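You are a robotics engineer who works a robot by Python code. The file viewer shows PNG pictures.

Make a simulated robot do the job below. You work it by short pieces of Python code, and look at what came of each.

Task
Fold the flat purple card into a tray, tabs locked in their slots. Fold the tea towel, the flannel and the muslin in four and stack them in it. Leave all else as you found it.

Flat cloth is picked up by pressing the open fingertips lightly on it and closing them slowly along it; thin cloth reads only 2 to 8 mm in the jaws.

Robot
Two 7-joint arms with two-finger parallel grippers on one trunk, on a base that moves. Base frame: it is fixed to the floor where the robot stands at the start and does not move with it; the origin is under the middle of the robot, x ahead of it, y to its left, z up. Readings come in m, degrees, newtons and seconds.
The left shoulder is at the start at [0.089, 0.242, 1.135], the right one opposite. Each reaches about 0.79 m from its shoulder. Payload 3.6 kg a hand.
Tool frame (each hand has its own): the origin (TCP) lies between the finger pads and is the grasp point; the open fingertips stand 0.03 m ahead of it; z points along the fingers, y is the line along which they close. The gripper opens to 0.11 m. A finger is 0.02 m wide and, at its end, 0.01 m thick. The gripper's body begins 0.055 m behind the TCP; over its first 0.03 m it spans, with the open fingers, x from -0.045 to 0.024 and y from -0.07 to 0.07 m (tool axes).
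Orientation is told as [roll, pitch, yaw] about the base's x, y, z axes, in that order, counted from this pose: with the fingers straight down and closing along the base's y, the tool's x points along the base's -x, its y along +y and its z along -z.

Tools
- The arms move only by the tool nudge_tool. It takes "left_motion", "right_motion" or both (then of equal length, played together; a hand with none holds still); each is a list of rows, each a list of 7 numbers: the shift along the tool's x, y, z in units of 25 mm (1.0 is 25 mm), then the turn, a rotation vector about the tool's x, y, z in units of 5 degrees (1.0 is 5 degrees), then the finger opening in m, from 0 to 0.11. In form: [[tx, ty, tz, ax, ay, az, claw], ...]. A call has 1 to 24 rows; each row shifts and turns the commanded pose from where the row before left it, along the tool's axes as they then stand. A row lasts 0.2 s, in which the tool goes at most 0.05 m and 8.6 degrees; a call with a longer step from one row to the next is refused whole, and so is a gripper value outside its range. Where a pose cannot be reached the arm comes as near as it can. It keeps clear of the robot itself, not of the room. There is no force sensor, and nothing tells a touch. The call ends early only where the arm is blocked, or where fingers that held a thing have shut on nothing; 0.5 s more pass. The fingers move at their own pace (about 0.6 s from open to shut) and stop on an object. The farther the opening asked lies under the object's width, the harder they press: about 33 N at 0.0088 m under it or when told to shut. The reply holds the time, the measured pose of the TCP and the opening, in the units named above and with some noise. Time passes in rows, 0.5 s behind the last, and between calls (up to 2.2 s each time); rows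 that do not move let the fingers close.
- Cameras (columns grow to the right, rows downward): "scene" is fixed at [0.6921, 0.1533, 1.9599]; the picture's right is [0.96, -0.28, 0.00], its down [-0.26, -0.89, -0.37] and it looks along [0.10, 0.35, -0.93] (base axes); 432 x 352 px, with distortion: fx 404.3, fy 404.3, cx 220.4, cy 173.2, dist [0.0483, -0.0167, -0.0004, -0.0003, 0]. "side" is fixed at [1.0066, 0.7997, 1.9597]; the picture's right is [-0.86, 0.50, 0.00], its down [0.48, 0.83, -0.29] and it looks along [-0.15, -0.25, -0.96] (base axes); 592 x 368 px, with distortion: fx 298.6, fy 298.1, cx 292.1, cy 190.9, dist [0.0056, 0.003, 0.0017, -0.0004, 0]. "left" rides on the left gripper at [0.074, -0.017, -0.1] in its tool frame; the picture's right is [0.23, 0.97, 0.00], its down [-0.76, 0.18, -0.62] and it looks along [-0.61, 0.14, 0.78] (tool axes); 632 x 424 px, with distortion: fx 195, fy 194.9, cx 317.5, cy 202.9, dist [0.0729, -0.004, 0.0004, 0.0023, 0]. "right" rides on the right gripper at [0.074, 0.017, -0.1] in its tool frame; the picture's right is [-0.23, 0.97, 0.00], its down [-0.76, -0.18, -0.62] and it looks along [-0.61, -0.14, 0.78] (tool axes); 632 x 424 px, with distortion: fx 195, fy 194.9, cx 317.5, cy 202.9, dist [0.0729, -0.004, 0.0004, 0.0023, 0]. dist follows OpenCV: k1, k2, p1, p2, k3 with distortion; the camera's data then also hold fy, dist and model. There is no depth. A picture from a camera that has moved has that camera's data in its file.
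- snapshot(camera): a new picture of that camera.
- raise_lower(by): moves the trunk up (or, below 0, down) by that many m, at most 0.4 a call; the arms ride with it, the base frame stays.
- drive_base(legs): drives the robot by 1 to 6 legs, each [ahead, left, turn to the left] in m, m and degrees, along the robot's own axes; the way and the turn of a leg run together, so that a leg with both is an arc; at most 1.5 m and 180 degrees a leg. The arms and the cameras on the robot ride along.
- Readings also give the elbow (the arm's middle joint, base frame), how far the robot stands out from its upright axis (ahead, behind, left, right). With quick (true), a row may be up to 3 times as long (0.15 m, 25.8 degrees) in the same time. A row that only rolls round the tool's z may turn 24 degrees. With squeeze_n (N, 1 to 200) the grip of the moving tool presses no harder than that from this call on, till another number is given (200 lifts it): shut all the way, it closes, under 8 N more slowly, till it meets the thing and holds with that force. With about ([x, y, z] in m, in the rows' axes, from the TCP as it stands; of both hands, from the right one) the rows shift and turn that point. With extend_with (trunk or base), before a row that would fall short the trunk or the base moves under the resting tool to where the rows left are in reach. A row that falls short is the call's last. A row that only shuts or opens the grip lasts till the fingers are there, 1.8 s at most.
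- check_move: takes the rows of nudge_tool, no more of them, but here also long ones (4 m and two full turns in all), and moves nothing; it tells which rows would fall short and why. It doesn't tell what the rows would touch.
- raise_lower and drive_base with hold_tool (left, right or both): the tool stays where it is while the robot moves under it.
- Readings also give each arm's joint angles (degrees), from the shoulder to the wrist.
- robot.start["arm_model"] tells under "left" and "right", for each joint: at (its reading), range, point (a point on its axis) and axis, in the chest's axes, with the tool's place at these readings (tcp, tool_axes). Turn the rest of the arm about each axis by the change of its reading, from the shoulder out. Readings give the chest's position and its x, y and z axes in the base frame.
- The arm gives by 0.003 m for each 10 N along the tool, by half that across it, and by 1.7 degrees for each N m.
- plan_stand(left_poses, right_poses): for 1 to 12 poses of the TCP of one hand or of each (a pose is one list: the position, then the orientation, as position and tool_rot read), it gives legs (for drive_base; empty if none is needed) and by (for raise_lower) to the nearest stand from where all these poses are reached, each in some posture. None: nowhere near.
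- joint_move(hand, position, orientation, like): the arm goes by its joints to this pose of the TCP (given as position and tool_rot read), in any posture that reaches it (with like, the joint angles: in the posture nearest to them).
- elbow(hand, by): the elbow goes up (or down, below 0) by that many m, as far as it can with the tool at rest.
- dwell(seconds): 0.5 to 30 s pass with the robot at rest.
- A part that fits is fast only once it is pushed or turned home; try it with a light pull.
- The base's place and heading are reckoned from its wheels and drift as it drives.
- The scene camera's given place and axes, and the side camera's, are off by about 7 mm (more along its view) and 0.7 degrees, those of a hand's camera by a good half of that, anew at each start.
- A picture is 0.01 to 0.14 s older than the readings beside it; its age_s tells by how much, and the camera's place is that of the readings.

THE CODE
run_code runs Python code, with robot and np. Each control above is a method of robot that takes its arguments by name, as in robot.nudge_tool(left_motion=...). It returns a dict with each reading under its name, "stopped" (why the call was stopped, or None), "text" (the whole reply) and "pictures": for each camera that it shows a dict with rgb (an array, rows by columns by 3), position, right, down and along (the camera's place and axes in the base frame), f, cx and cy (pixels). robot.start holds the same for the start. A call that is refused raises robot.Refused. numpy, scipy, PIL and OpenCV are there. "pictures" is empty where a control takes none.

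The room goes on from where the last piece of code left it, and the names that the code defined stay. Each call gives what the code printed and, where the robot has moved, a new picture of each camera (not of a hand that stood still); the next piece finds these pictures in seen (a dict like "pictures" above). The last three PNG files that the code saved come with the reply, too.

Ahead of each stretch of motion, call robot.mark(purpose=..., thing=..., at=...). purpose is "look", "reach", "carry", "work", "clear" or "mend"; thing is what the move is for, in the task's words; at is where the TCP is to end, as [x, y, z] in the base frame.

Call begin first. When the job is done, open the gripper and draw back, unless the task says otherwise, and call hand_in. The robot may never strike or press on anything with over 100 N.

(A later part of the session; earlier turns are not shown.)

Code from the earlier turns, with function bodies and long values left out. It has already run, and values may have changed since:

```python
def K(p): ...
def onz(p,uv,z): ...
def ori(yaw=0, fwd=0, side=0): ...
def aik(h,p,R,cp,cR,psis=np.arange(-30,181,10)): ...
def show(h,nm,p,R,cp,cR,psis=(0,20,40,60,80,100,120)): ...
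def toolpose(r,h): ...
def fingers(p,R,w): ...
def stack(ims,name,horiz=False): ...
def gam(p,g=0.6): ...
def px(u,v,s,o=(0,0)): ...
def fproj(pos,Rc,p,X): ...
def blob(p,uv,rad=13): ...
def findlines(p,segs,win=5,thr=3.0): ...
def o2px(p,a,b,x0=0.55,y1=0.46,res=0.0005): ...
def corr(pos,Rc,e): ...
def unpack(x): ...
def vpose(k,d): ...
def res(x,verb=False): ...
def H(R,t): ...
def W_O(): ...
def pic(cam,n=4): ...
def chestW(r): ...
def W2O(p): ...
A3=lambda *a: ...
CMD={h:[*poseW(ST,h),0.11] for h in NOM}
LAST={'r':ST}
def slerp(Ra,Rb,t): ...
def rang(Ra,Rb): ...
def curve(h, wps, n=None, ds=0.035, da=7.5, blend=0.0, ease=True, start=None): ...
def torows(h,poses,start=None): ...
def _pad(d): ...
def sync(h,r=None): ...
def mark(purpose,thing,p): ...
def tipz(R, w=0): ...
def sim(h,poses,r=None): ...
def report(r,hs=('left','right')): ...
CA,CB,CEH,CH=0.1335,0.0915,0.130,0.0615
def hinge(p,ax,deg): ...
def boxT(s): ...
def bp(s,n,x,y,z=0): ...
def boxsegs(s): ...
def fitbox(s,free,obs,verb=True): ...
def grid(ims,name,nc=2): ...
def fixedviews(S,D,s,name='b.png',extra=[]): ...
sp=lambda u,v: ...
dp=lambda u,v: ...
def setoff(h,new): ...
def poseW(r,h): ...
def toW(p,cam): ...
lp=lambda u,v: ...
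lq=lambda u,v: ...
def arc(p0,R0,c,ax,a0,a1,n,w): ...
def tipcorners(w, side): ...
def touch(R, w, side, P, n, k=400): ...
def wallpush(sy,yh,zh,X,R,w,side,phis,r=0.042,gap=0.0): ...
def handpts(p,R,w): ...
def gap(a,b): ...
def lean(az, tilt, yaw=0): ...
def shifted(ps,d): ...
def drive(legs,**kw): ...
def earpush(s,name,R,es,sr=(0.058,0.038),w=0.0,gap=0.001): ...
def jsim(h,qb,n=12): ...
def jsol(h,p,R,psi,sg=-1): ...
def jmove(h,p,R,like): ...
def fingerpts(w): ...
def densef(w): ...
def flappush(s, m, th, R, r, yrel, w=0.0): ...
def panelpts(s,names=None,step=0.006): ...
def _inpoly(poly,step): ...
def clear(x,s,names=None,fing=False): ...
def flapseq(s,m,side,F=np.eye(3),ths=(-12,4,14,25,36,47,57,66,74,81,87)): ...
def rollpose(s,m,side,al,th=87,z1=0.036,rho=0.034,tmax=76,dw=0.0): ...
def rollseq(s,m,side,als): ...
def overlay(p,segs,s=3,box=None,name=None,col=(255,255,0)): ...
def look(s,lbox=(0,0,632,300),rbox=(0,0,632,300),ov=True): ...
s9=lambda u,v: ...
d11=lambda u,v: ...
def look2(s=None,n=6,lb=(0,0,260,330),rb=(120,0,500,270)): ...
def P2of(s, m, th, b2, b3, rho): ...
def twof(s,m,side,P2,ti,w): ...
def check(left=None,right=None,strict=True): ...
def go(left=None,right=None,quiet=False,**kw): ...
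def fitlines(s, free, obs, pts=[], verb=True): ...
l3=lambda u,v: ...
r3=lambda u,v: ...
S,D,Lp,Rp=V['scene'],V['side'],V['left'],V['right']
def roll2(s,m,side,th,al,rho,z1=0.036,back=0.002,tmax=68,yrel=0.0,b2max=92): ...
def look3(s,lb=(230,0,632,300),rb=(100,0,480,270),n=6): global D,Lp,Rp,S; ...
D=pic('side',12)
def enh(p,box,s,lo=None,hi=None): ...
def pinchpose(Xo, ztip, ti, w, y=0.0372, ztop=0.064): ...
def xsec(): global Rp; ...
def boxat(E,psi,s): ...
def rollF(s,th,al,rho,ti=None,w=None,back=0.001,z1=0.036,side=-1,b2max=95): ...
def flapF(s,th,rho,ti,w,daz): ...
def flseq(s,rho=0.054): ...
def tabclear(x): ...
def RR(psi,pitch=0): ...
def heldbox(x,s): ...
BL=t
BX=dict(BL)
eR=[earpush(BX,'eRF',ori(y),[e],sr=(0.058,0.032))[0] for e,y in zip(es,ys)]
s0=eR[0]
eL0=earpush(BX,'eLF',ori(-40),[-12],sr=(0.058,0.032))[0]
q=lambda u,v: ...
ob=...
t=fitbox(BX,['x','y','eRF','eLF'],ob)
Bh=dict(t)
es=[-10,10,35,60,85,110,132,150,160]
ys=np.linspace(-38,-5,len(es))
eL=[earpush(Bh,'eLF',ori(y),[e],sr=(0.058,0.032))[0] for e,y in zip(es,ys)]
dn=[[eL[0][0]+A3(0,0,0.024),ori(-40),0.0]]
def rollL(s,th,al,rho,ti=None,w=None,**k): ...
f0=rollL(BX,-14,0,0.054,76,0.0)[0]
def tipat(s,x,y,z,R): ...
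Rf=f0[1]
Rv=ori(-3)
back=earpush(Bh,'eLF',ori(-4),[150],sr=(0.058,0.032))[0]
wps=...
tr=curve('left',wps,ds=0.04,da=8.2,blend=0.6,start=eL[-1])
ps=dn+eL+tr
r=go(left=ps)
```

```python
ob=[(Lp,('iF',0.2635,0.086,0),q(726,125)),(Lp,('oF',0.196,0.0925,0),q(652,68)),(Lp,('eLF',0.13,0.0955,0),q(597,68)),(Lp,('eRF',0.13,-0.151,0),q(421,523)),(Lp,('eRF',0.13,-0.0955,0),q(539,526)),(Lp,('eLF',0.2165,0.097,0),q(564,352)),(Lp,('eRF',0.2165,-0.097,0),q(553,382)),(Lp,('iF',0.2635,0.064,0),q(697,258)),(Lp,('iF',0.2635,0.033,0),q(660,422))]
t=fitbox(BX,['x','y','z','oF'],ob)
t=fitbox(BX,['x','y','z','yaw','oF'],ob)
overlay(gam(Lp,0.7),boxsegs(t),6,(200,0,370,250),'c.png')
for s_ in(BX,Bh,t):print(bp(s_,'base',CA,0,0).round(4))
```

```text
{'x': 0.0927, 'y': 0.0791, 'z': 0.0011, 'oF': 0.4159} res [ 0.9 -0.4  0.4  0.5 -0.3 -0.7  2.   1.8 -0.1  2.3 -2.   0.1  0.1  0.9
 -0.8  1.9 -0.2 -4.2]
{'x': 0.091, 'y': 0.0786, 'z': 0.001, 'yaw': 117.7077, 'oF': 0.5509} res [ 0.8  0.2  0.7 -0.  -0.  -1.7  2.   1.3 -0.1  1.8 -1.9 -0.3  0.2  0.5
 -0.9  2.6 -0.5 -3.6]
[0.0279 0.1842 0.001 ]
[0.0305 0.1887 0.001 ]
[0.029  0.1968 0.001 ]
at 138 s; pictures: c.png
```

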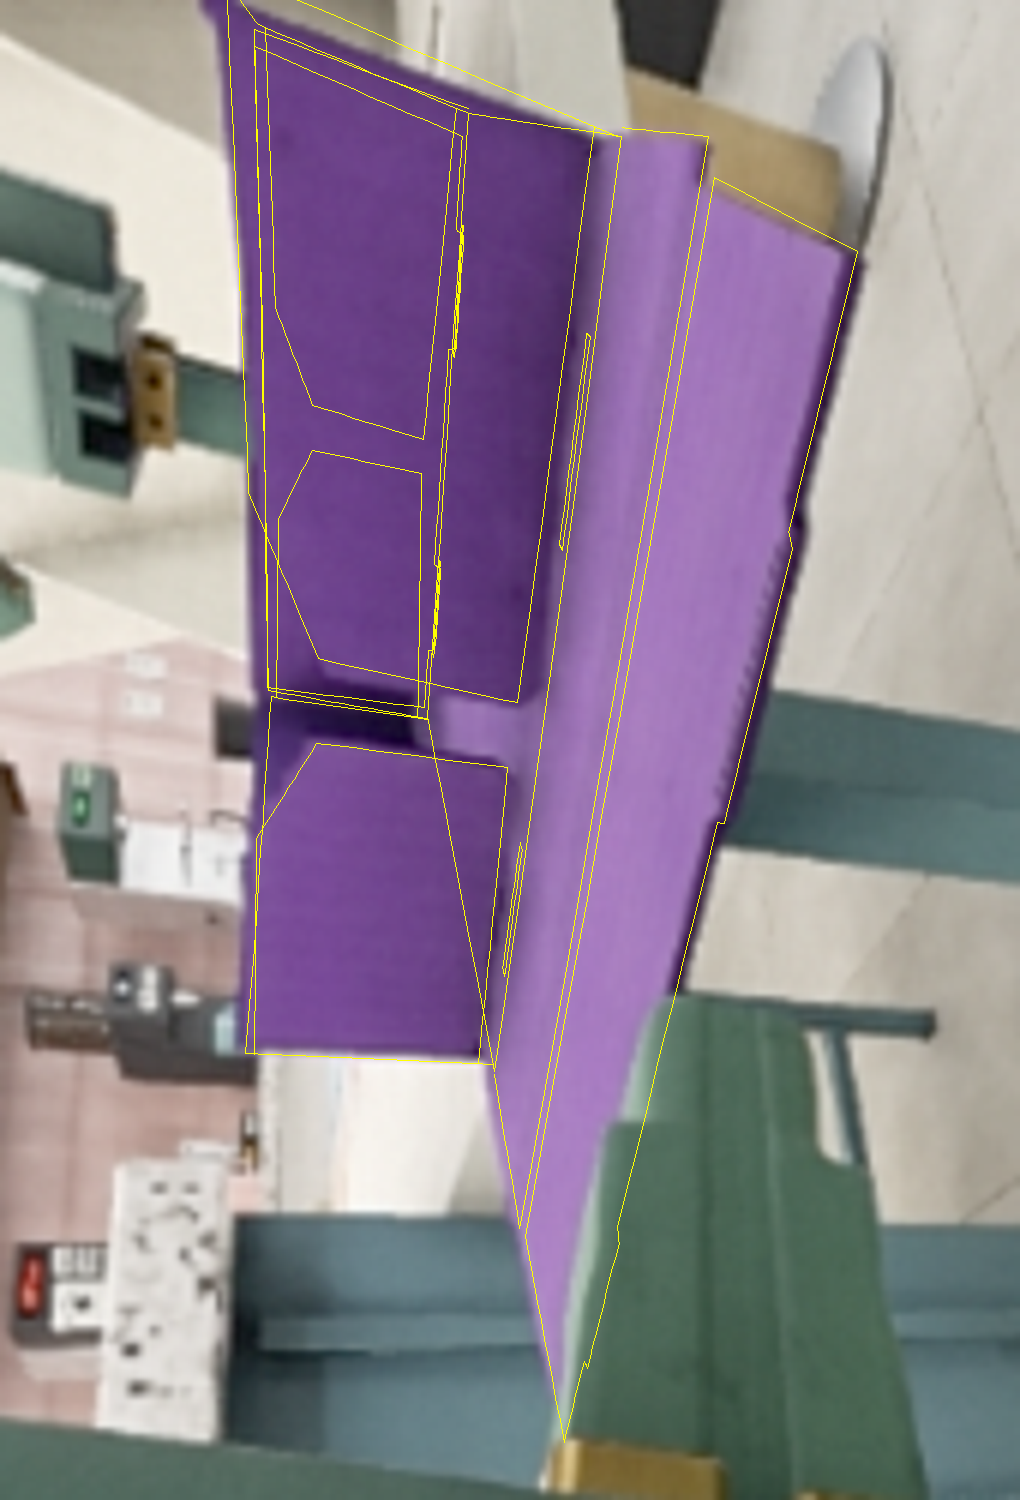

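```python
pL,RL=poseW(LAST['r'],'left');tip=pL+RL[:,2]*0.03
print('tip told',tip.round(4),'side cam',onz(D,dp(903,281),tip[2]+0.008).round(4))
Bt=dict(t,oF=0,z=0.001)
ths=(-14,-2,10,22,34,46,58,69,78)
fl=[rollL(Bt,th,0,0.052,np.interp(th,[-14,30,90],[76,73,68]),np.interp(th,[-14,10,78],[0.0,0.0,0.074]))[0] for th in ths]
pre=[[tipat(Bt,0.285,0,-0.022,Rf),Rf,0.0],[tipat(Bt,0.268,0,-0.034,Rf),Rf,0.0]]
ps=pre+fl
for x,th in zip(ps,(0,0)+ths):print(th,x[0].round(3),tabclear(x),clear(x,dict(Bt,oF=max(th,0)),fing=True))
check(left=ps);sim('left',ps)
```

```text
tip told [-0.0474  0.3242  0.0017] side cam [-0.0434  0.3161  0.0097]
0 [-0.055  0.357 -0.014] 0.099 (0.025, 'tip-1', 'iF')
0 [-0.047  0.342 -0.026] 0.084 (0.026, 'tip-1', 'iF')
-14 [-0.035  0.319 -0.029] 0.061 (0.016, 'sh-1', 'iF')
-2 [-0.038  0.323 -0.006] 0.066 (0.001, 'tip-1', 'iF')
10 [-0.038  0.324  0.018] 0.066 (0.0, 'tip-1', 'iF')
22 [-0.036  0.321  0.036] 0.062 (0.002, 'tip-1', 'iF')
34 [-0.033  0.315  0.053] 0.056 (0.002, 'tip-1', 'iF')
46 [-0.027  0.304  0.067] 0.055 (0.002, 'tip-1', 'iF')
58 [-0.02   0.29   0.079] 0.044 (0.003, 'tip-1', 'iF')
69 [-0.012  0.274  0.085] 0.036 (0.002, 'tip-1', 'iF')
78 [-0.004  0.26   0.088] 0.034 (0.002, 'tip-1', 'iF')
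check 11 every row is in reach
left [(-10, 140), (-10, 140), (-10, 140), (-10, 140), (-10, 140), (-10, 140), (-10, 140), (-10, 130), (-10, 130), (-10, 130), (-10, 130)]
at 138 s; pictures: scene, side
```

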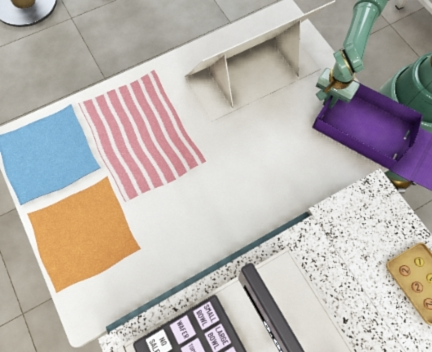

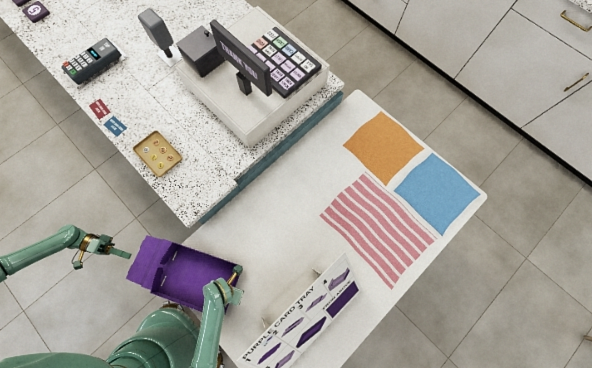

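```python
mark('work','purple card: raise the second end wall',ps[-1][0])
r=go(left=ps);report(r)
Bt.update(oF=78,eLF=86,eRF=86);look3(Bt,lb=(130,0,532,300))
```

```text
l p [-0.0039  0.2604  0.0883] err mm [0.5 0.2 0.5] rot [-0.2 -0.1  0.1] w 0.0735 q [ -1  49 -14 103 128 -52  23]
 l p [-0.0039  0.2604  0.0883] err mm [0.5 0.2 0.5] rot [-0.2 -0.1  0.1] w 0.0735 q [ -1  49 -14 103 128 -52  23]
 r p [ 0.1444 -0.0485  0.042 ] err mm [-0.6  1.5  1.5] rot [ 0.3  0.5 -0.2] w 0.0087 q [  53    2  -46   57   71 -113 -133]
at 141 s; pictures: scene, left, side, b.png, d.png
```

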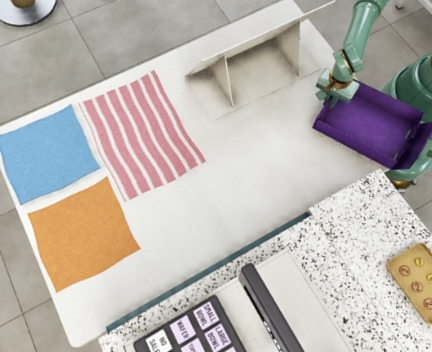

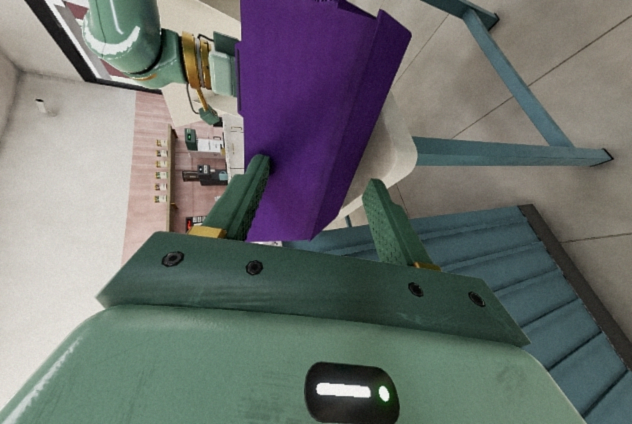

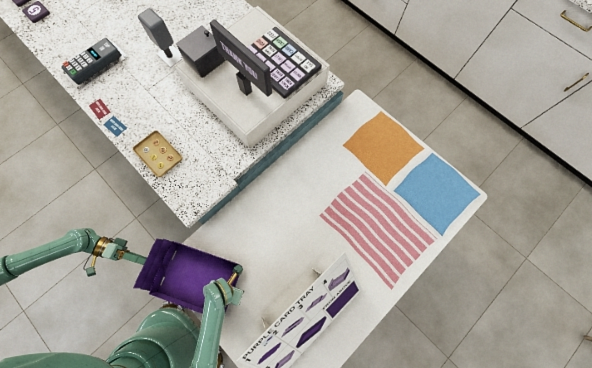

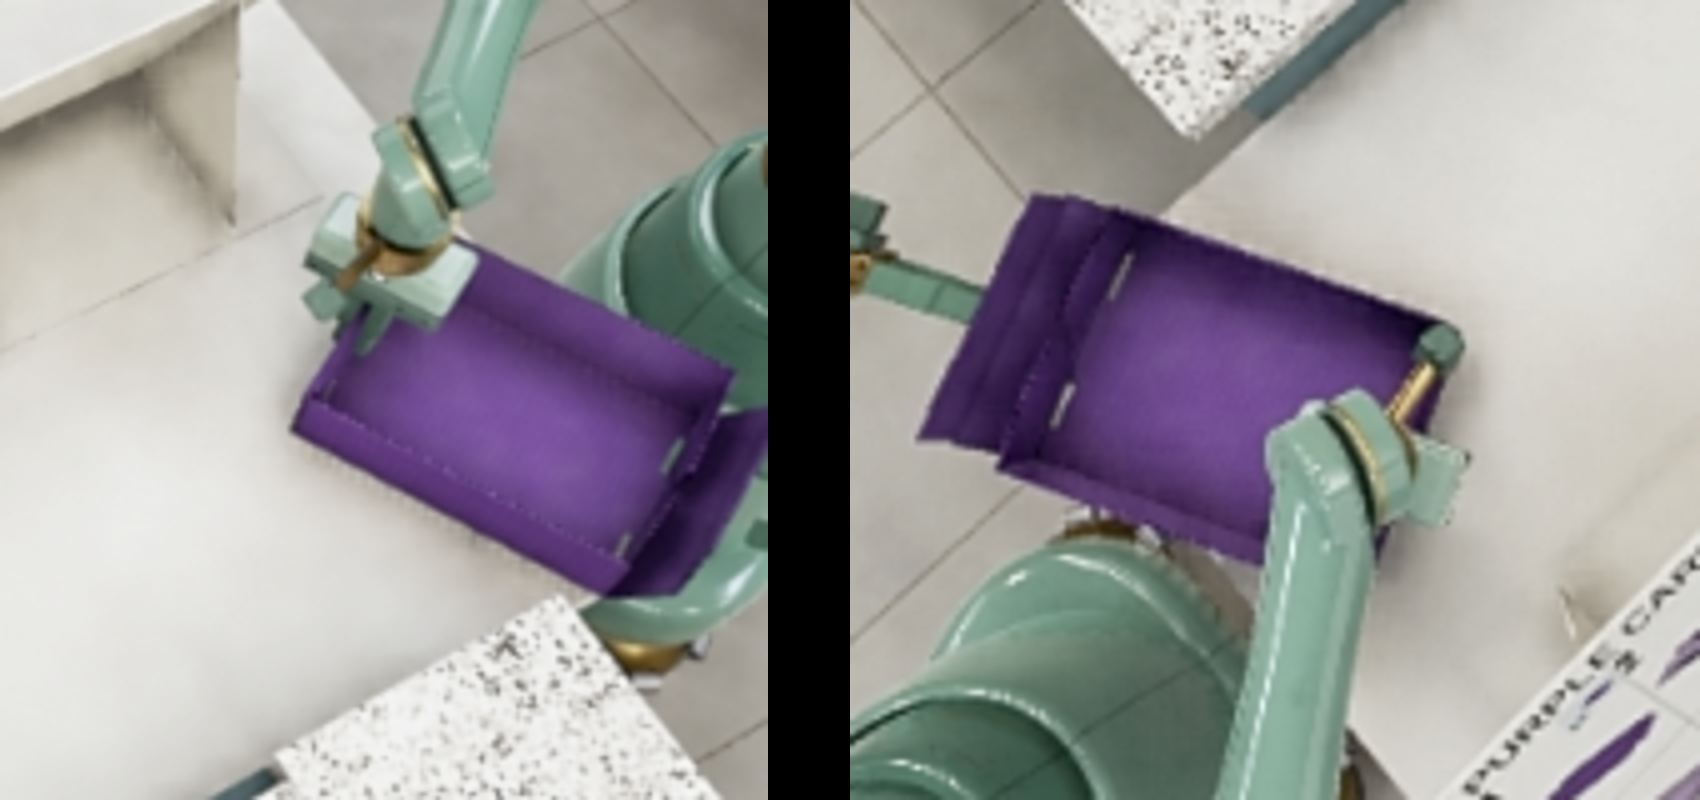

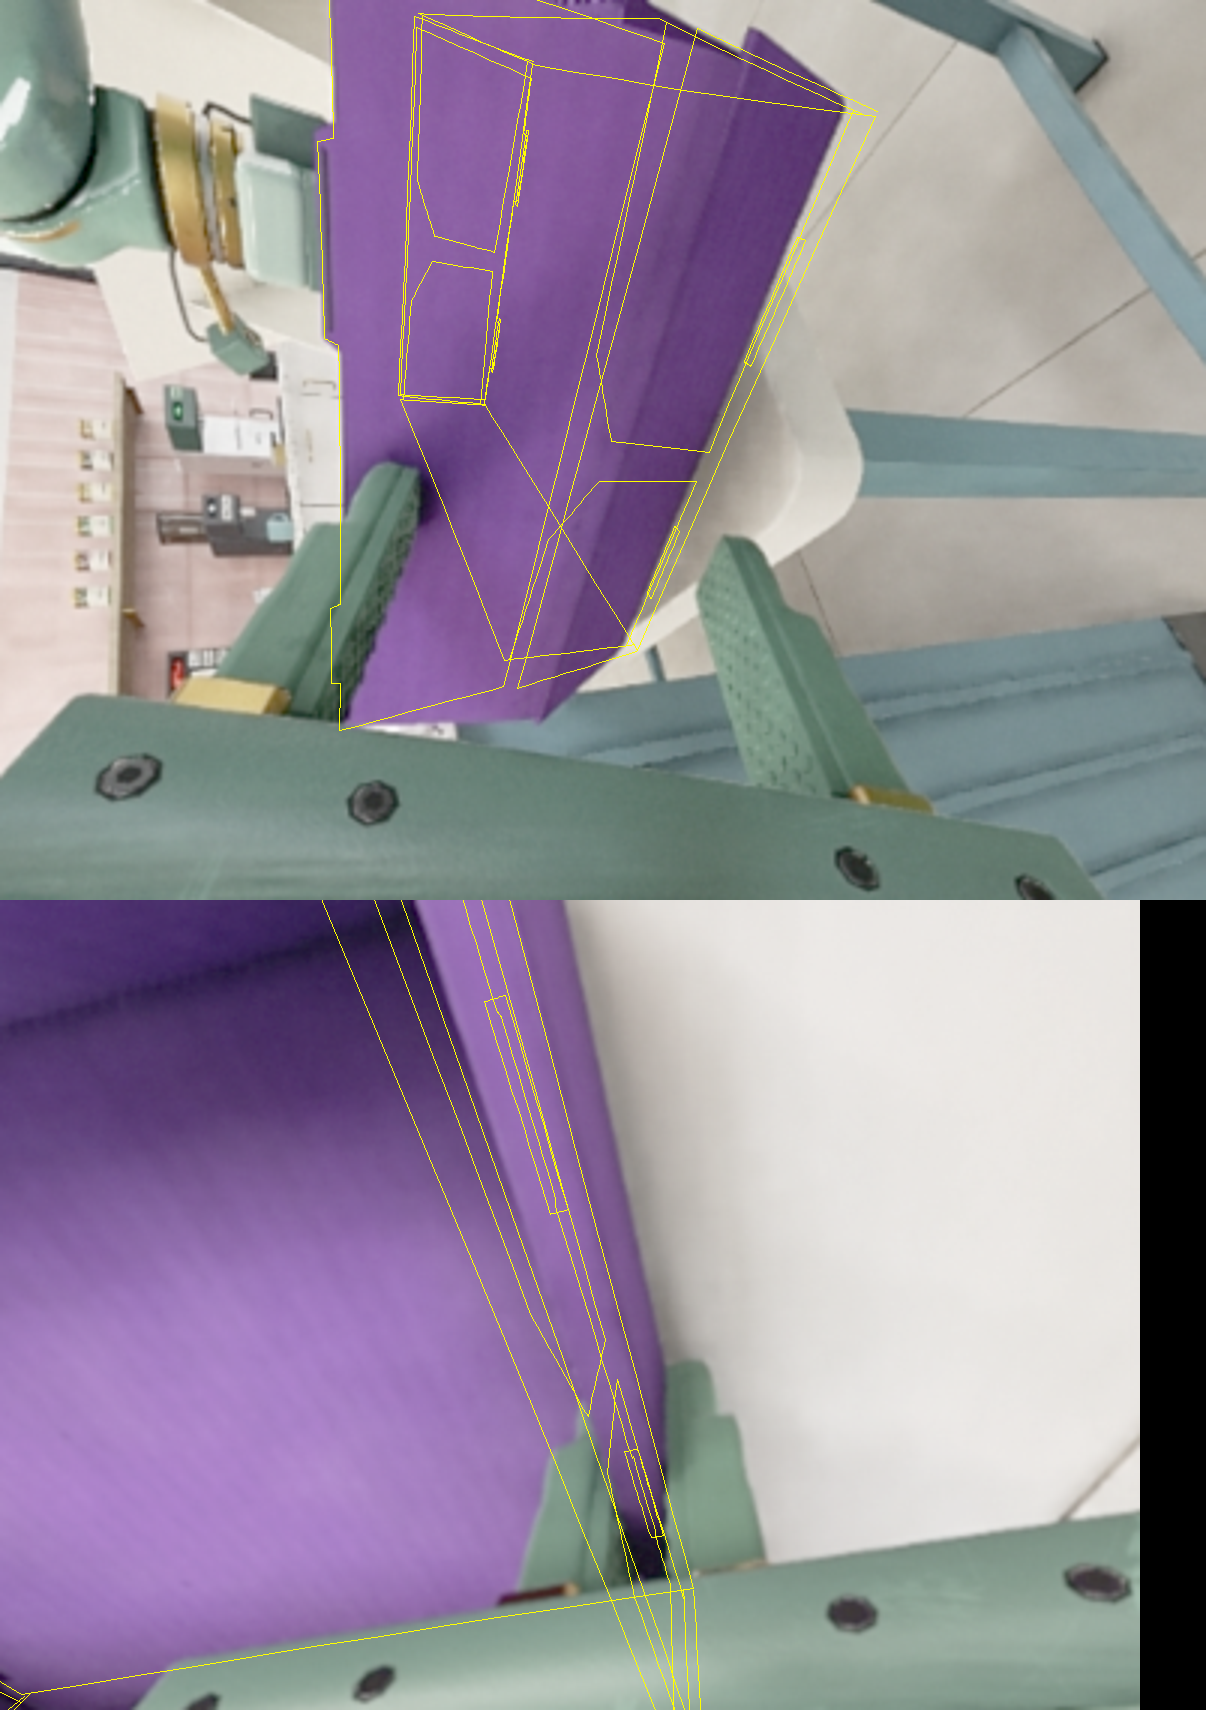

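```python
q=lambda u,v:A3(u+.5,v+.5)/3-.5+A3(130,0)
ob=[(Lp,('oF',CA,0.0925,-0.0018),q(846,103)),(Lp,('oF',0.196,0.0925,-0.0018),q(750,28)),(Lp,('oF',CA,-0.0925,-0.0018),q(627,643)),(Lp,('oF',0.196,-0.0925,-0.0018),q(542,722)),(Lp,('iF',0.2635,-0.086,-0.001),q(343,724)),(Lp,('iF',0.266,0.063,-0.001),q(316,126)),(Lp,('iF',0.266,0.034,-0.001),q(325,343)),(Lp,('iF',0.203,0.089,-0.0018),q(716,50))]
t=fitbox(dict(Bt,oF=60,sF=15,iF=15),['x','y','z','yaw','oF','sF','iF'],ob)
print(bp(t,'base',CA,0,0).round(4))
overlay(gam(Lp,0.55),boxsegs(t)+fingers(*poseW(LAST['r'],'left'),0.0735),5,(180,0,450,270),'c.png')
T=boxT(t)['iF'];pL,RL=poseW(LAST['r'],'left')
for yy in(0.0368,0.0458):
  for sg in(1,-1):print((np.linalg.inv(T)@np.r_[pL+RL@A3(0,sg*yy,0.03),1]).round(4))
```

```text
{'x': 0.0948, 'y': 0.0738, 'z': 0.0076, 'yaw': 118.2381, 'oF': 58.2118, 'sF': 14.2776, 'iF': 21.5576} res [ 0.2 -0.2  0.8  0.5 -1.4  1.4 -1.7 -1.  -0.7  1.5  0.7  3.5  0.2 -3.5
 -0.4 -1.9]
[0.0316 0.1914 0.0076]
[ 0.177  -0.0013 -0.0258  1.    ]
[ 0.2475 -0.0011 -0.0046  1.    ]
[ 0.1684 -0.0013 -0.0284  1.    ]
[ 0.2561 -0.0011 -0.002   1.    ]
at 141 s; pictures: c.png
```

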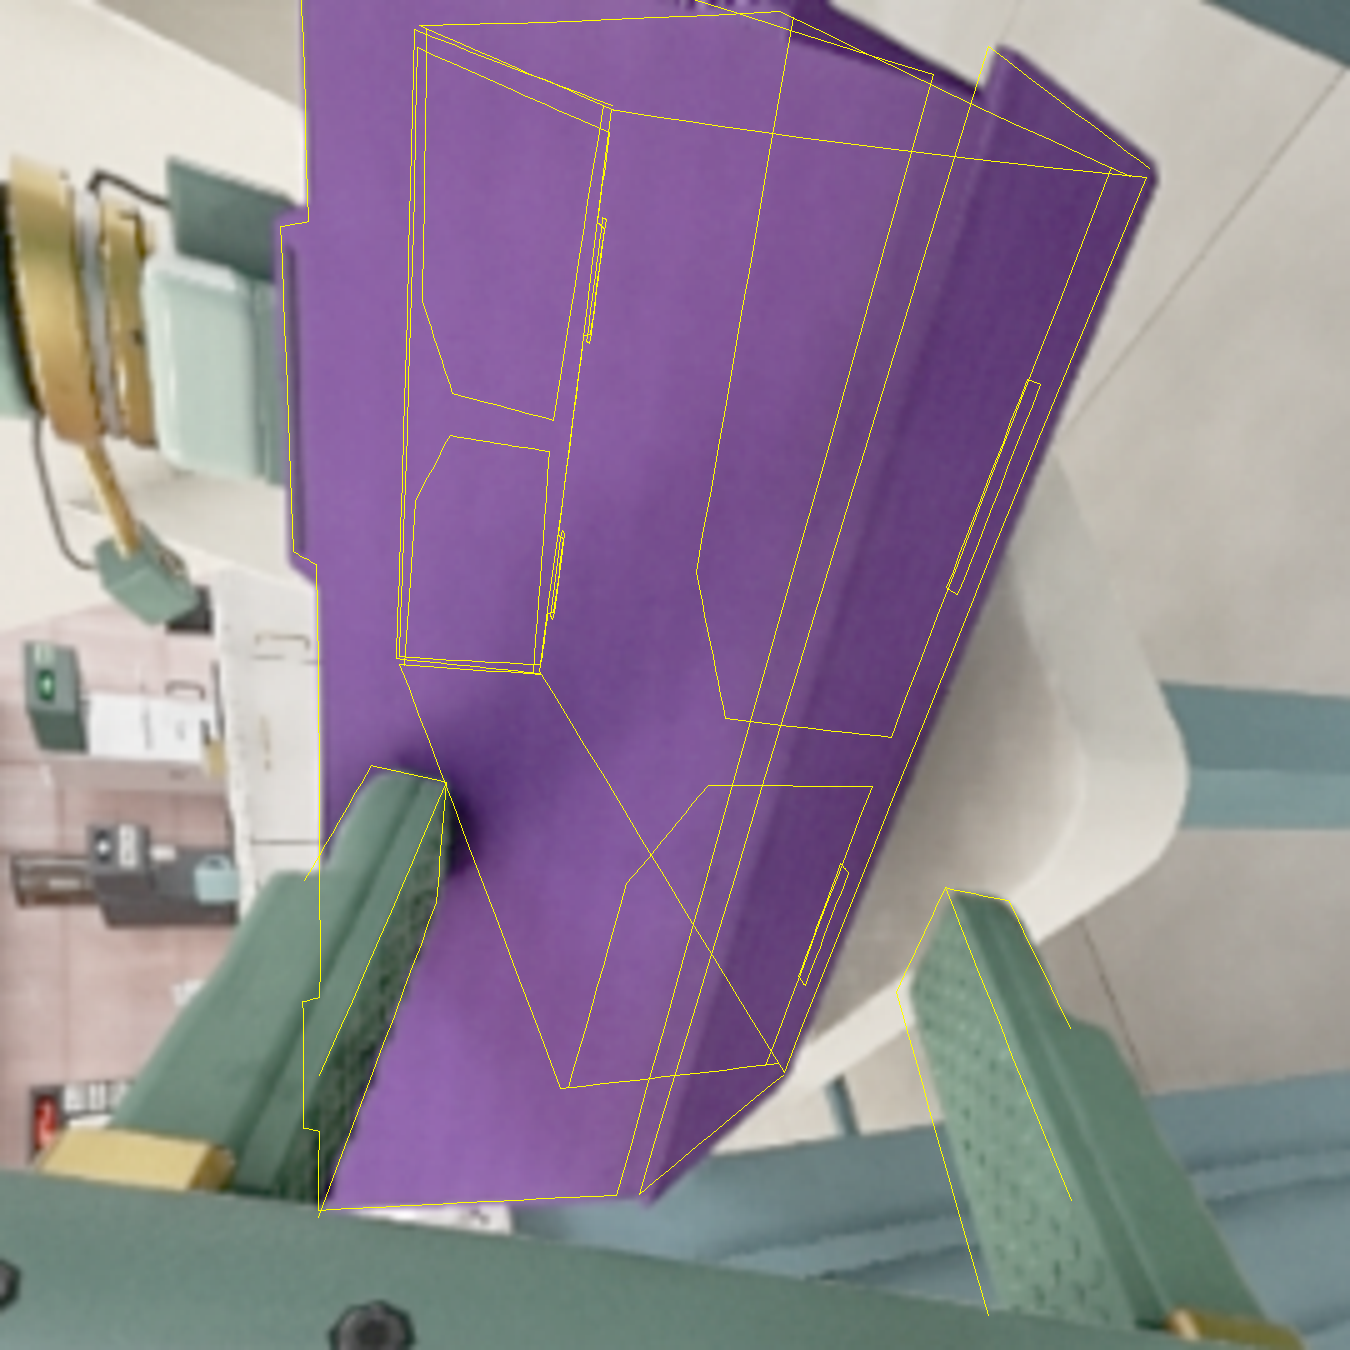

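```python
Bt=dict(t,oF=0,sF=0,iF=0)
ps=[]
for th,al,z,bk in[(64,39,0.007,0.004),(71,44,0.006,0.004),(77,50,0.0045,0.004),(82,57,0.003,0.003),(86,64,0.002,0.003),(88.5,72,0.001,0.002),(89.5,80,0.001,0.002)]:
    s_=dict(Bt,z=z);x,ti=rollL(s_,th,al,0.052,back=bk);ps.append(x);print(th,al,round(ti),x[0].round(3),round(x[2],4),tabclear(x),clear(x,dict(s_,oF=th,sF=al),fing=True))
check(left=ps)
mark('work','purple card: second inner wall',ps[-1][0])
r=go(left=ps);report(r)
Bt.update(z=0.001,oF=89.5,sF=80,iF=0,eLF=90,eRF=90);look3(Bt,lb=(130,0,532,300))
```

```text
64 39 68 [0.003 0.245 0.09 ] 0.0775 0.034 (0.002, 'tip-1', 'iF')
71 44 68 [0.012 0.229 0.089] 0.0768 0.033 (0.002, 'tip-1', 'iF')
77 50 67 [0.019 0.215 0.085] 0.0757 0.03 (0.002, 'tip-1', 'iF')
82 57 58 [0.024 0.205 0.085] 0.0736 0.03 (0.002, 'tip-1', 'iF')
86 64 49 [0.029 0.197 0.084] 0.0719 0.031 (0.002, 'tip-1', 'iF')
88.5 72 42 [0.032 0.19  0.082] 0.0688 0.031 (0.002, 'tip+1', 'eLF')
89.5 80 35 [0.034 0.186 0.08 ] 0.0662 0.032 (0.002, 'tip+1', 'eRF')
check 7 every row is in reach
Traceback (most recent call last):
  File "code101", line 7, in <module>
    r=go(left=ps);report(r)
  File "code60", line 13, in go
    r=robot.nudge_tool(**{h+'_motion':torows(h,v[i:i+m]) for h,v in d.items()},**kw);LAST['r']=r
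Refused: row 4 steps farther than a row can; nothing moved
at 141 s; pictures: scene, side
```

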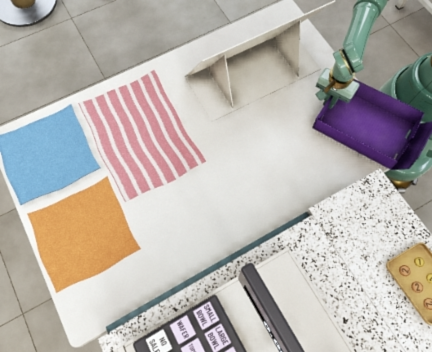

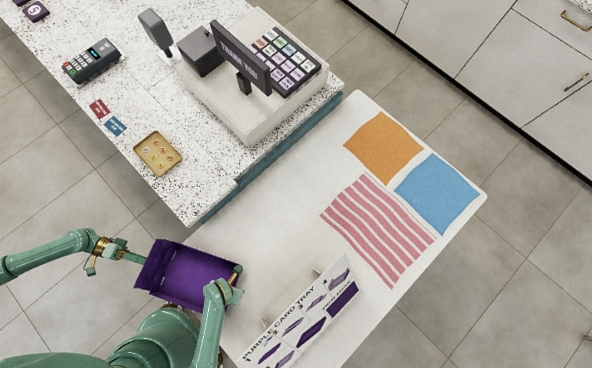

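```python
pp=curve('left',ps,ds=0.016,da=7.5,ease=False);print(len(pp))
r=go(left=pp);report(r)
Bt.update(z=0.001,oF=89.5,sF=80,iF=0,eLF=90,eRF=90);look3(Bt,lb=(130,0,532,300))
```

```text
8
 l p [0.0344 0.1866 0.0819] err mm [-0.   0.4  1.4] rot [-0.1  0.  -0.1] w 0.0666 q [ 33  46 -46 110  83 -73  89]
 l p [0.0344 0.1866 0.0819] err mm [-0.   0.4  1.4] rot [-0.1  0.  -0.1] w 0.0666 q [ 33  46 -46 110  83 -73  89]
 r p [ 0.1447 -0.0497  0.042 ] err mm [-0.3  0.3  1.5] rot [-0.1  0.2 -0.4] w 0.0087 q [  53    2  -46   57   70 -113 -132]
at 143 s; pictures: scene, left, side, b.png, d.png
```

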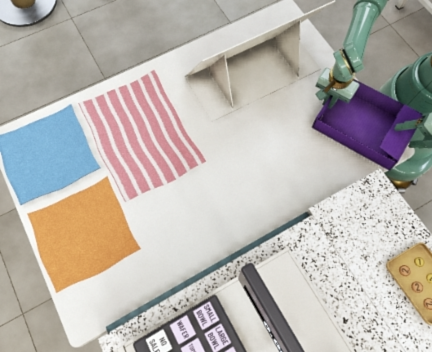

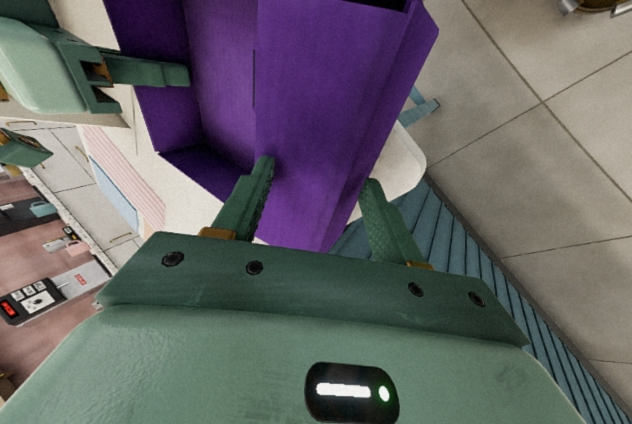

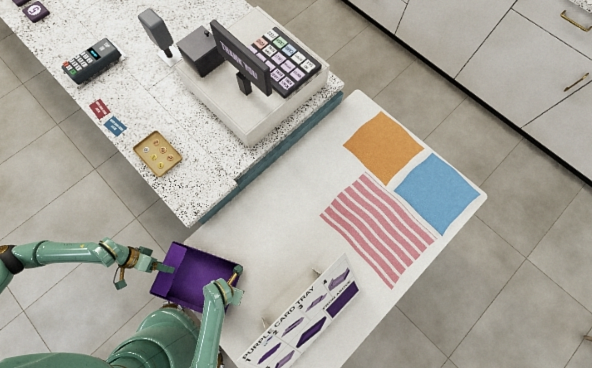

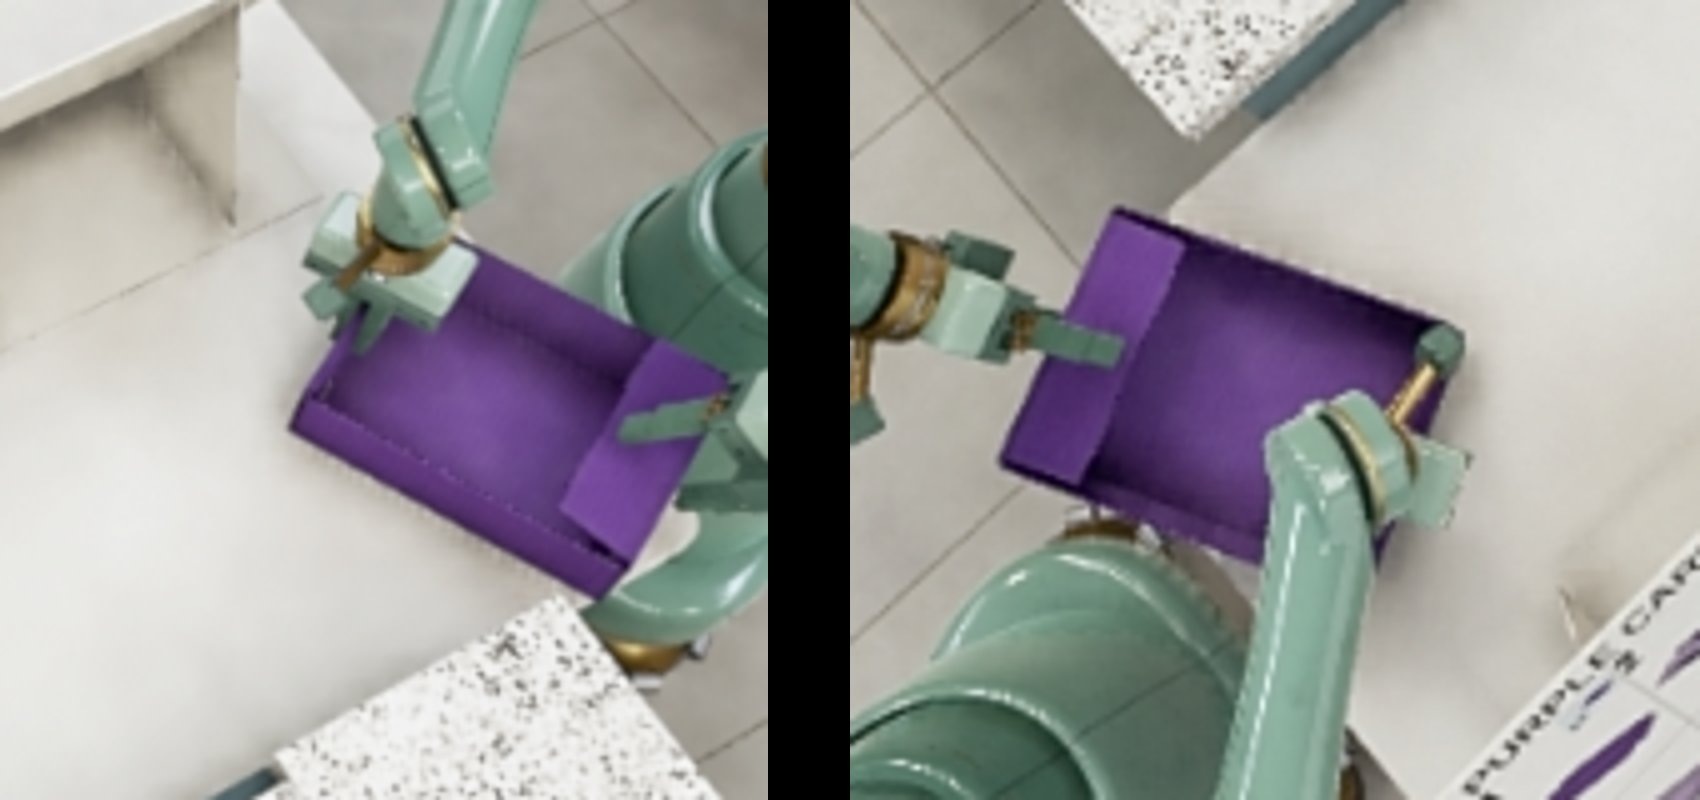

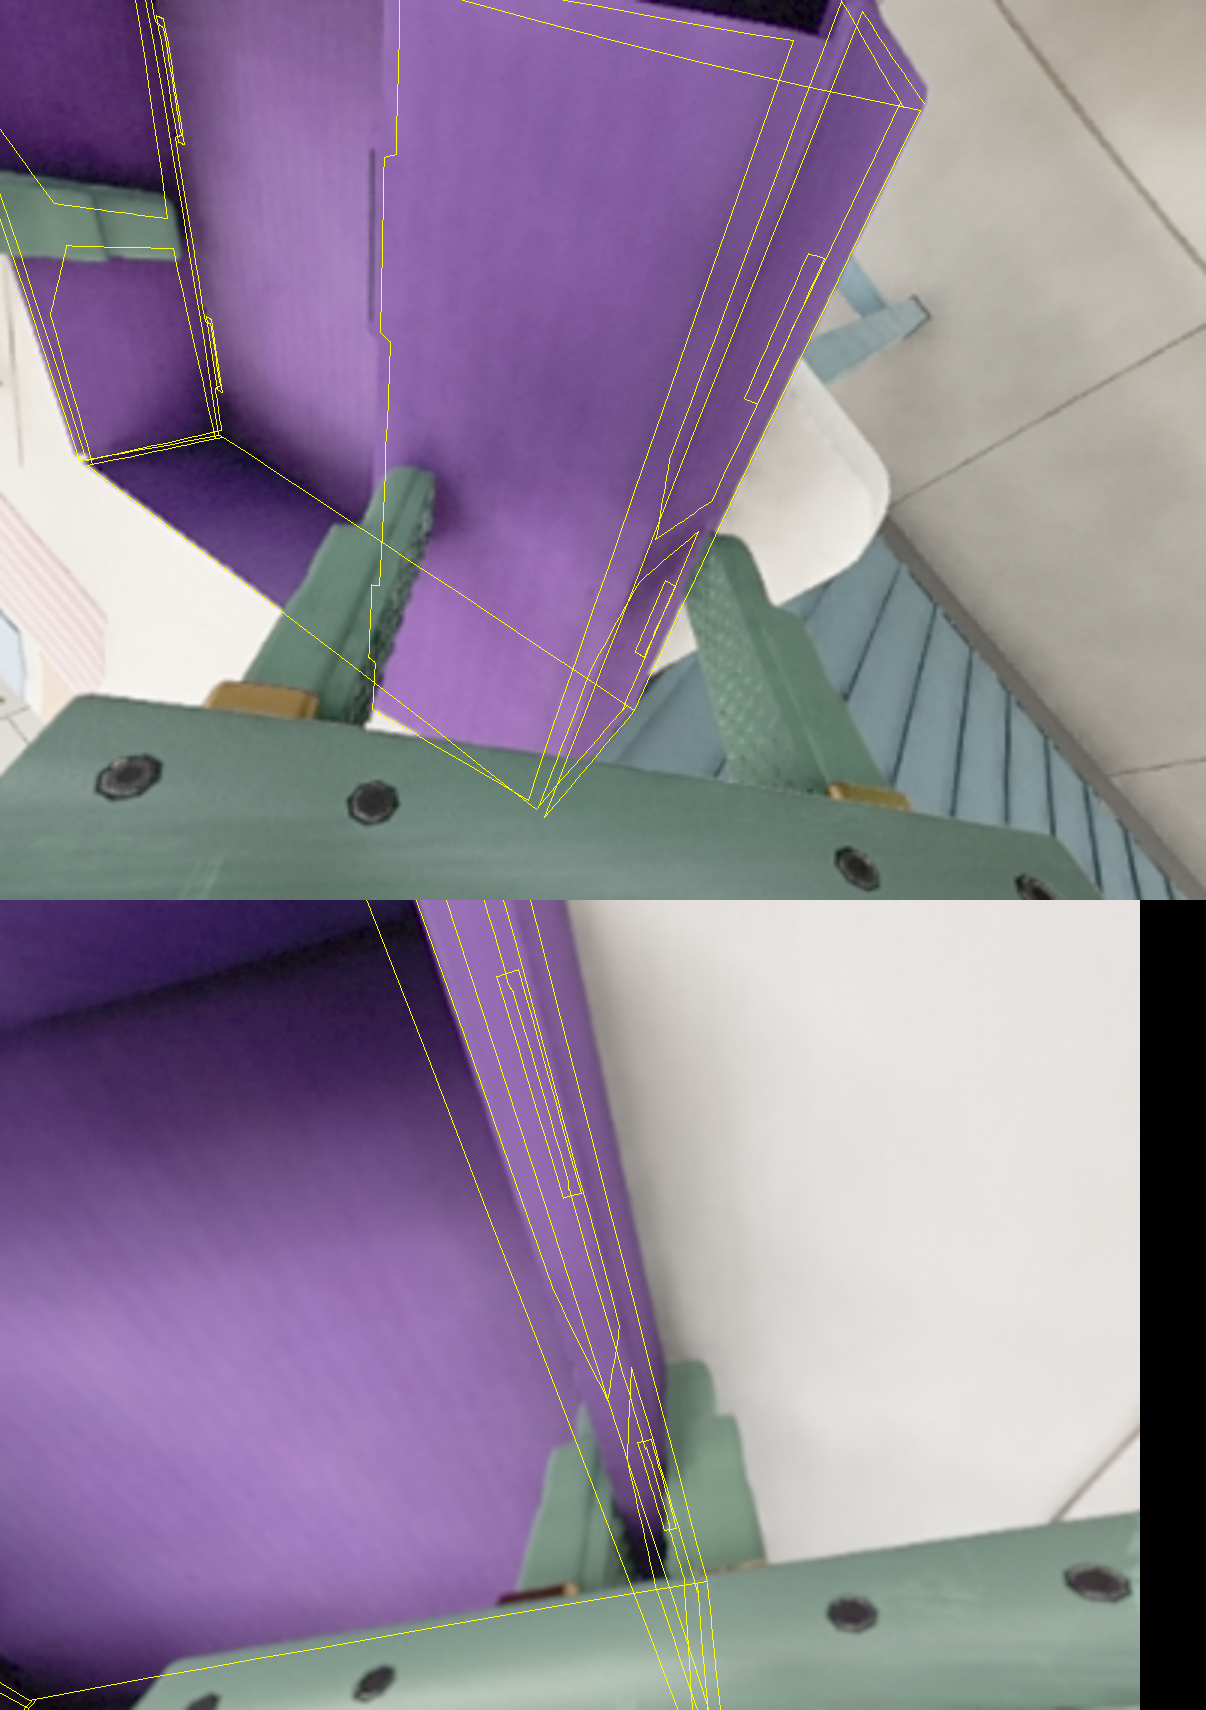

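```python
ob=[(Lp,('oF',CA,0.0925,-0.0018),q(927,92)),(Lp,('iF',0.2635,-0.086,-0.0018),q(374,708)),(Lp,('iF',0.2645,0.0645,-0.001),q(372,145)),(Lp,('iF',0.2645,0.0325,-0.001),q(371,328)),(Lp,('iF',0.201,0.089,-0.0018),q(820,35)),(Lp,('wR',-0.1335,-0.153,0),q(78,458))]
ln=[(Lp,'oF',(CA,0,-0.0018),(CA,0.02,-0.0018),q(805,360)),(Lp,'oF',(CA,0,-0.0018),(CA,0.02,-0.0018),q(655,668)),(Lp,'oF',(0.196,0,-0.0018),(0.196,0.02,-0.0018),q(835,60)),(Lp,'oF',(0.196,0,-0.0018),(0.196,0.02,-0.0018),q(700,420))]
t=fitlines(Bt,['x','y','z','yaw','oF','sF'],ln,ob)
print(bp(t,'base',CA,0,0).round(4))
T=boxT(t)['iF'];pL,RL=poseW(LAST['r'],'left');print((np.linalg.inv(T)@np.r_[pL+RL@A3(0,-0.0333,0.03),1]).round(4),(np.linalg.inv(boxT(t)['oF'])@np.r_[pL+RL@A3(0,0.0333,0.03),1]).round(4))
overlay(gam(Lp,0.55),boxsegs(t)+fingers(pL,RL,0.0666),5,(130,0,450,270),'c.png')
```

```text
{'x': 0.0946, 'y': 0.0714, 'z': -0.0002, 'yaw': 118.191, 'oF': 88.6507, 'sF': 78.347} res [ 1.3  0.4 -3.5 -1.5  0.4  1.6 -3.3  1.3  2.2 -2.7  1.5  3.  -4.4 -2.2
  1.5 -0.3]
[ 0.0315  0.189  -0.0002]
[ 0.2473 -0.0013 -0.0026  1.    ] [ 0.1721 -0.0013 -0.0057  1.    ]
at 143 s; pictures: c.png
```

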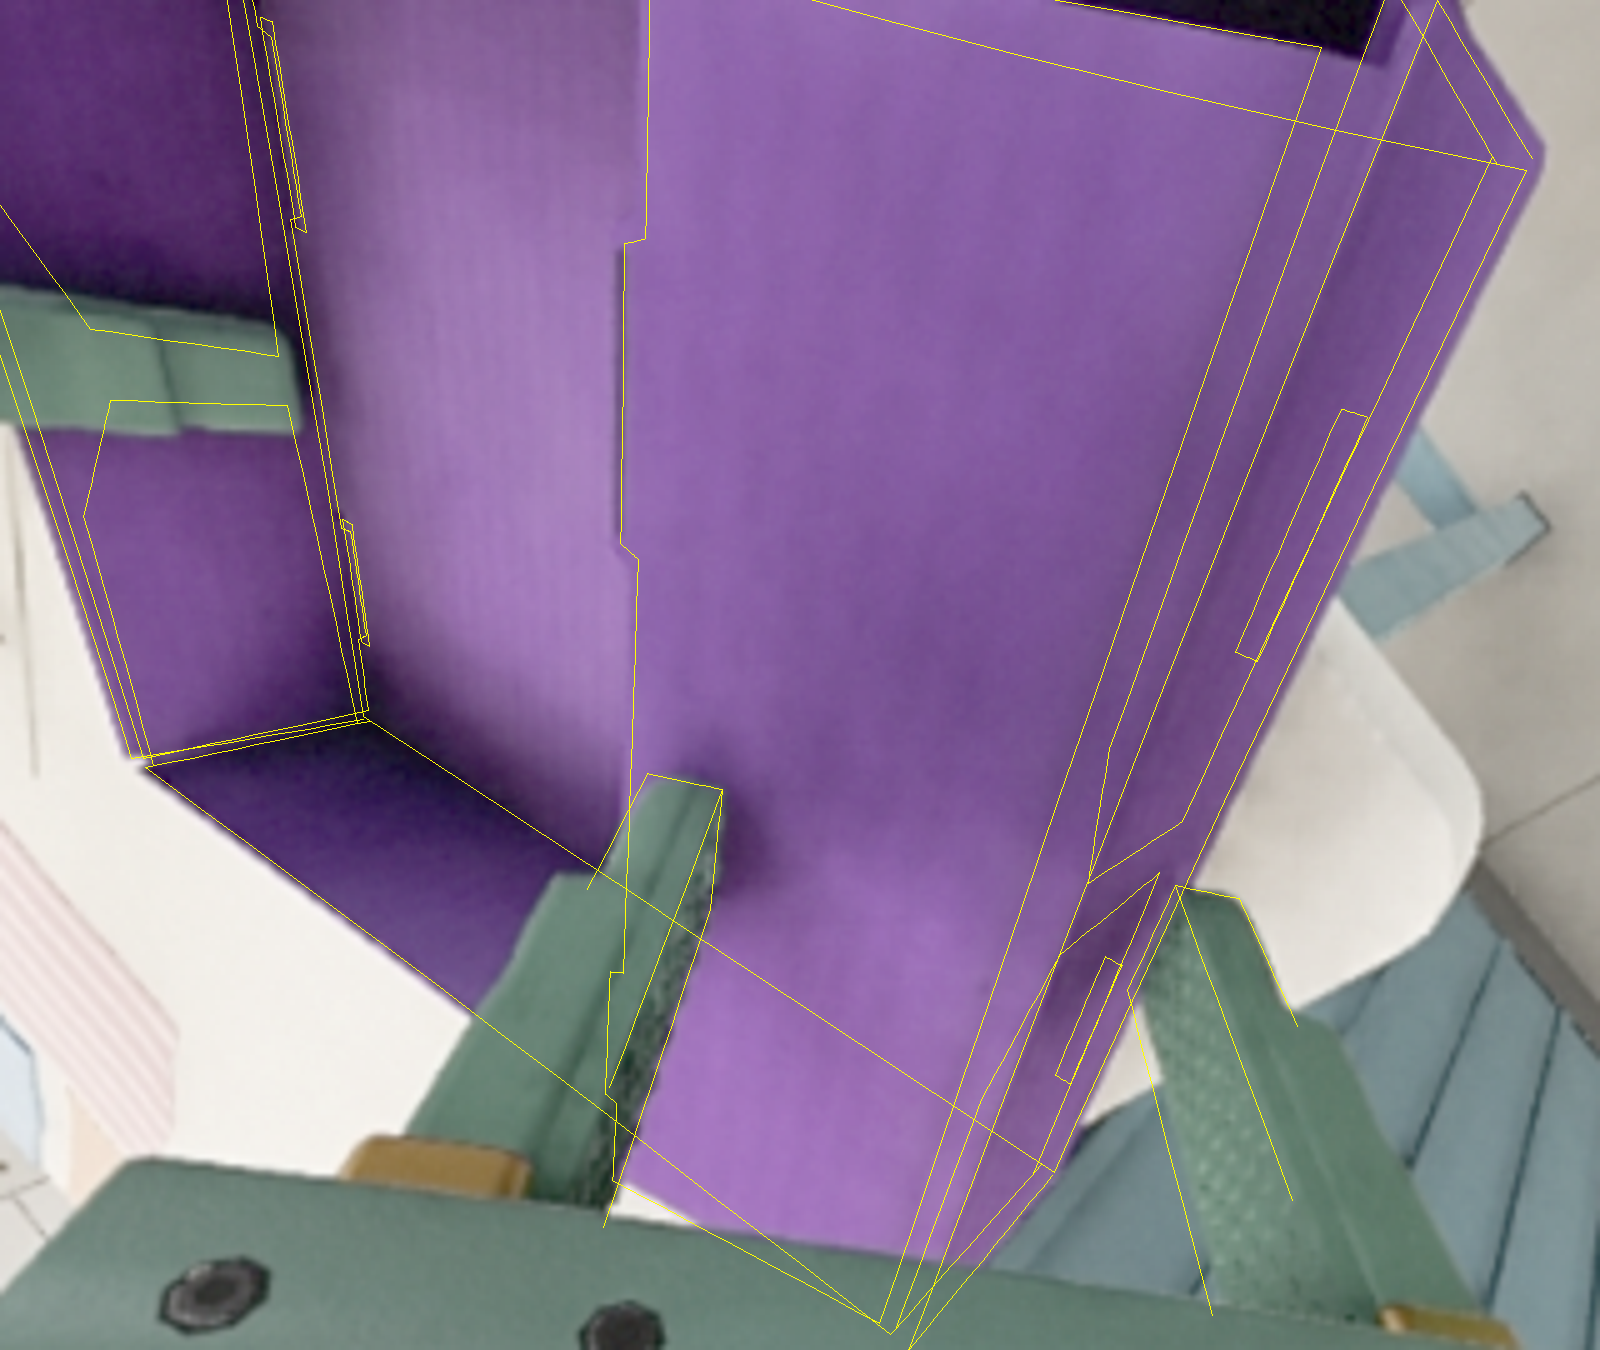

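```python
Bt=dict(t,oF=0,sF=0,iF=0)
ps=[]
for al,ti,rho in[(88,28,.0515),(96,22,.0515),(104,16.5,.0515),(112,12,.0515),(120,8,.0515),(128,4.5,.0515),(136,1.5,.052),(144,-1,.053),(151,-2.5,.054),(157,-3.5,.0545)]:
    x,_=rollL(Bt,89.7,al,rho,ti,back=0.001);ps.append(x);print(al,x[0].round(4),round(x[2],4),handpts(*x)[:,2].min().round(4),round(gap(x,CMD['right']),3))
check(left=ps)
mark('work','purple card: second inner wall',ps[-1][0])
r=go(left=ps,squeeze_n=40);report(r)
Bt.update(oF=89.7,sF=95,iF=62);look3(Bt,lb=(130,0,532,300))
```

```text
88 [0.0362 0.1803 0.0783] 0.0612 0.0332 0.15
96 [0.0376 0.1777 0.076 ] 0.0583 0.0338 0.151
104 [0.0387 0.1757 0.0738] 0.0556 0.0346 0.152
112 [0.0394 0.1744 0.0708] 0.0528 0.0341 0.145
120 [0.0398 0.1737 0.0675] 0.0497 0.033 0.14
128 [0.0399 0.1735 0.064 ] 0.0461 0.0316 0.136
136 [0.0398 0.1737 0.0602] 0.0424 0.0294 0.133
144 [0.0393 0.1746 0.056 ] 0.039 0.0255 0.131
151 [0.0384 0.1763 0.0523] 0.0361 0.0212 0.13
157 [0.0374 0.178  0.0497] 0.0329 0.0182 0.13
check 10 every row is in reach
 l p [0.0386 0.1774 0.0518] err mm [ 1.2 -0.6  2.1] rot [-0.2 -0.2 -0.3] w 0.0330 q [  54   30  -68   95   93 -116  122]
 l p [0.0386 0.1774 0.0518] err mm [ 1.2 -0.6  2.1] rot [-0.2 -0.2 -0.3] w 0.0330 q [  54   30  -68   95   93 -116  122]
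 r p [ 0.1446 -0.0496  0.042 ] err mm [-0.4  0.4  1.5] rot [ 0.   0.  -0.3] w 0.0087 q [  53    2  -46   57   70 -113 -132]
at 145 s; pictures: scene, left, side, b.png, d.png
```

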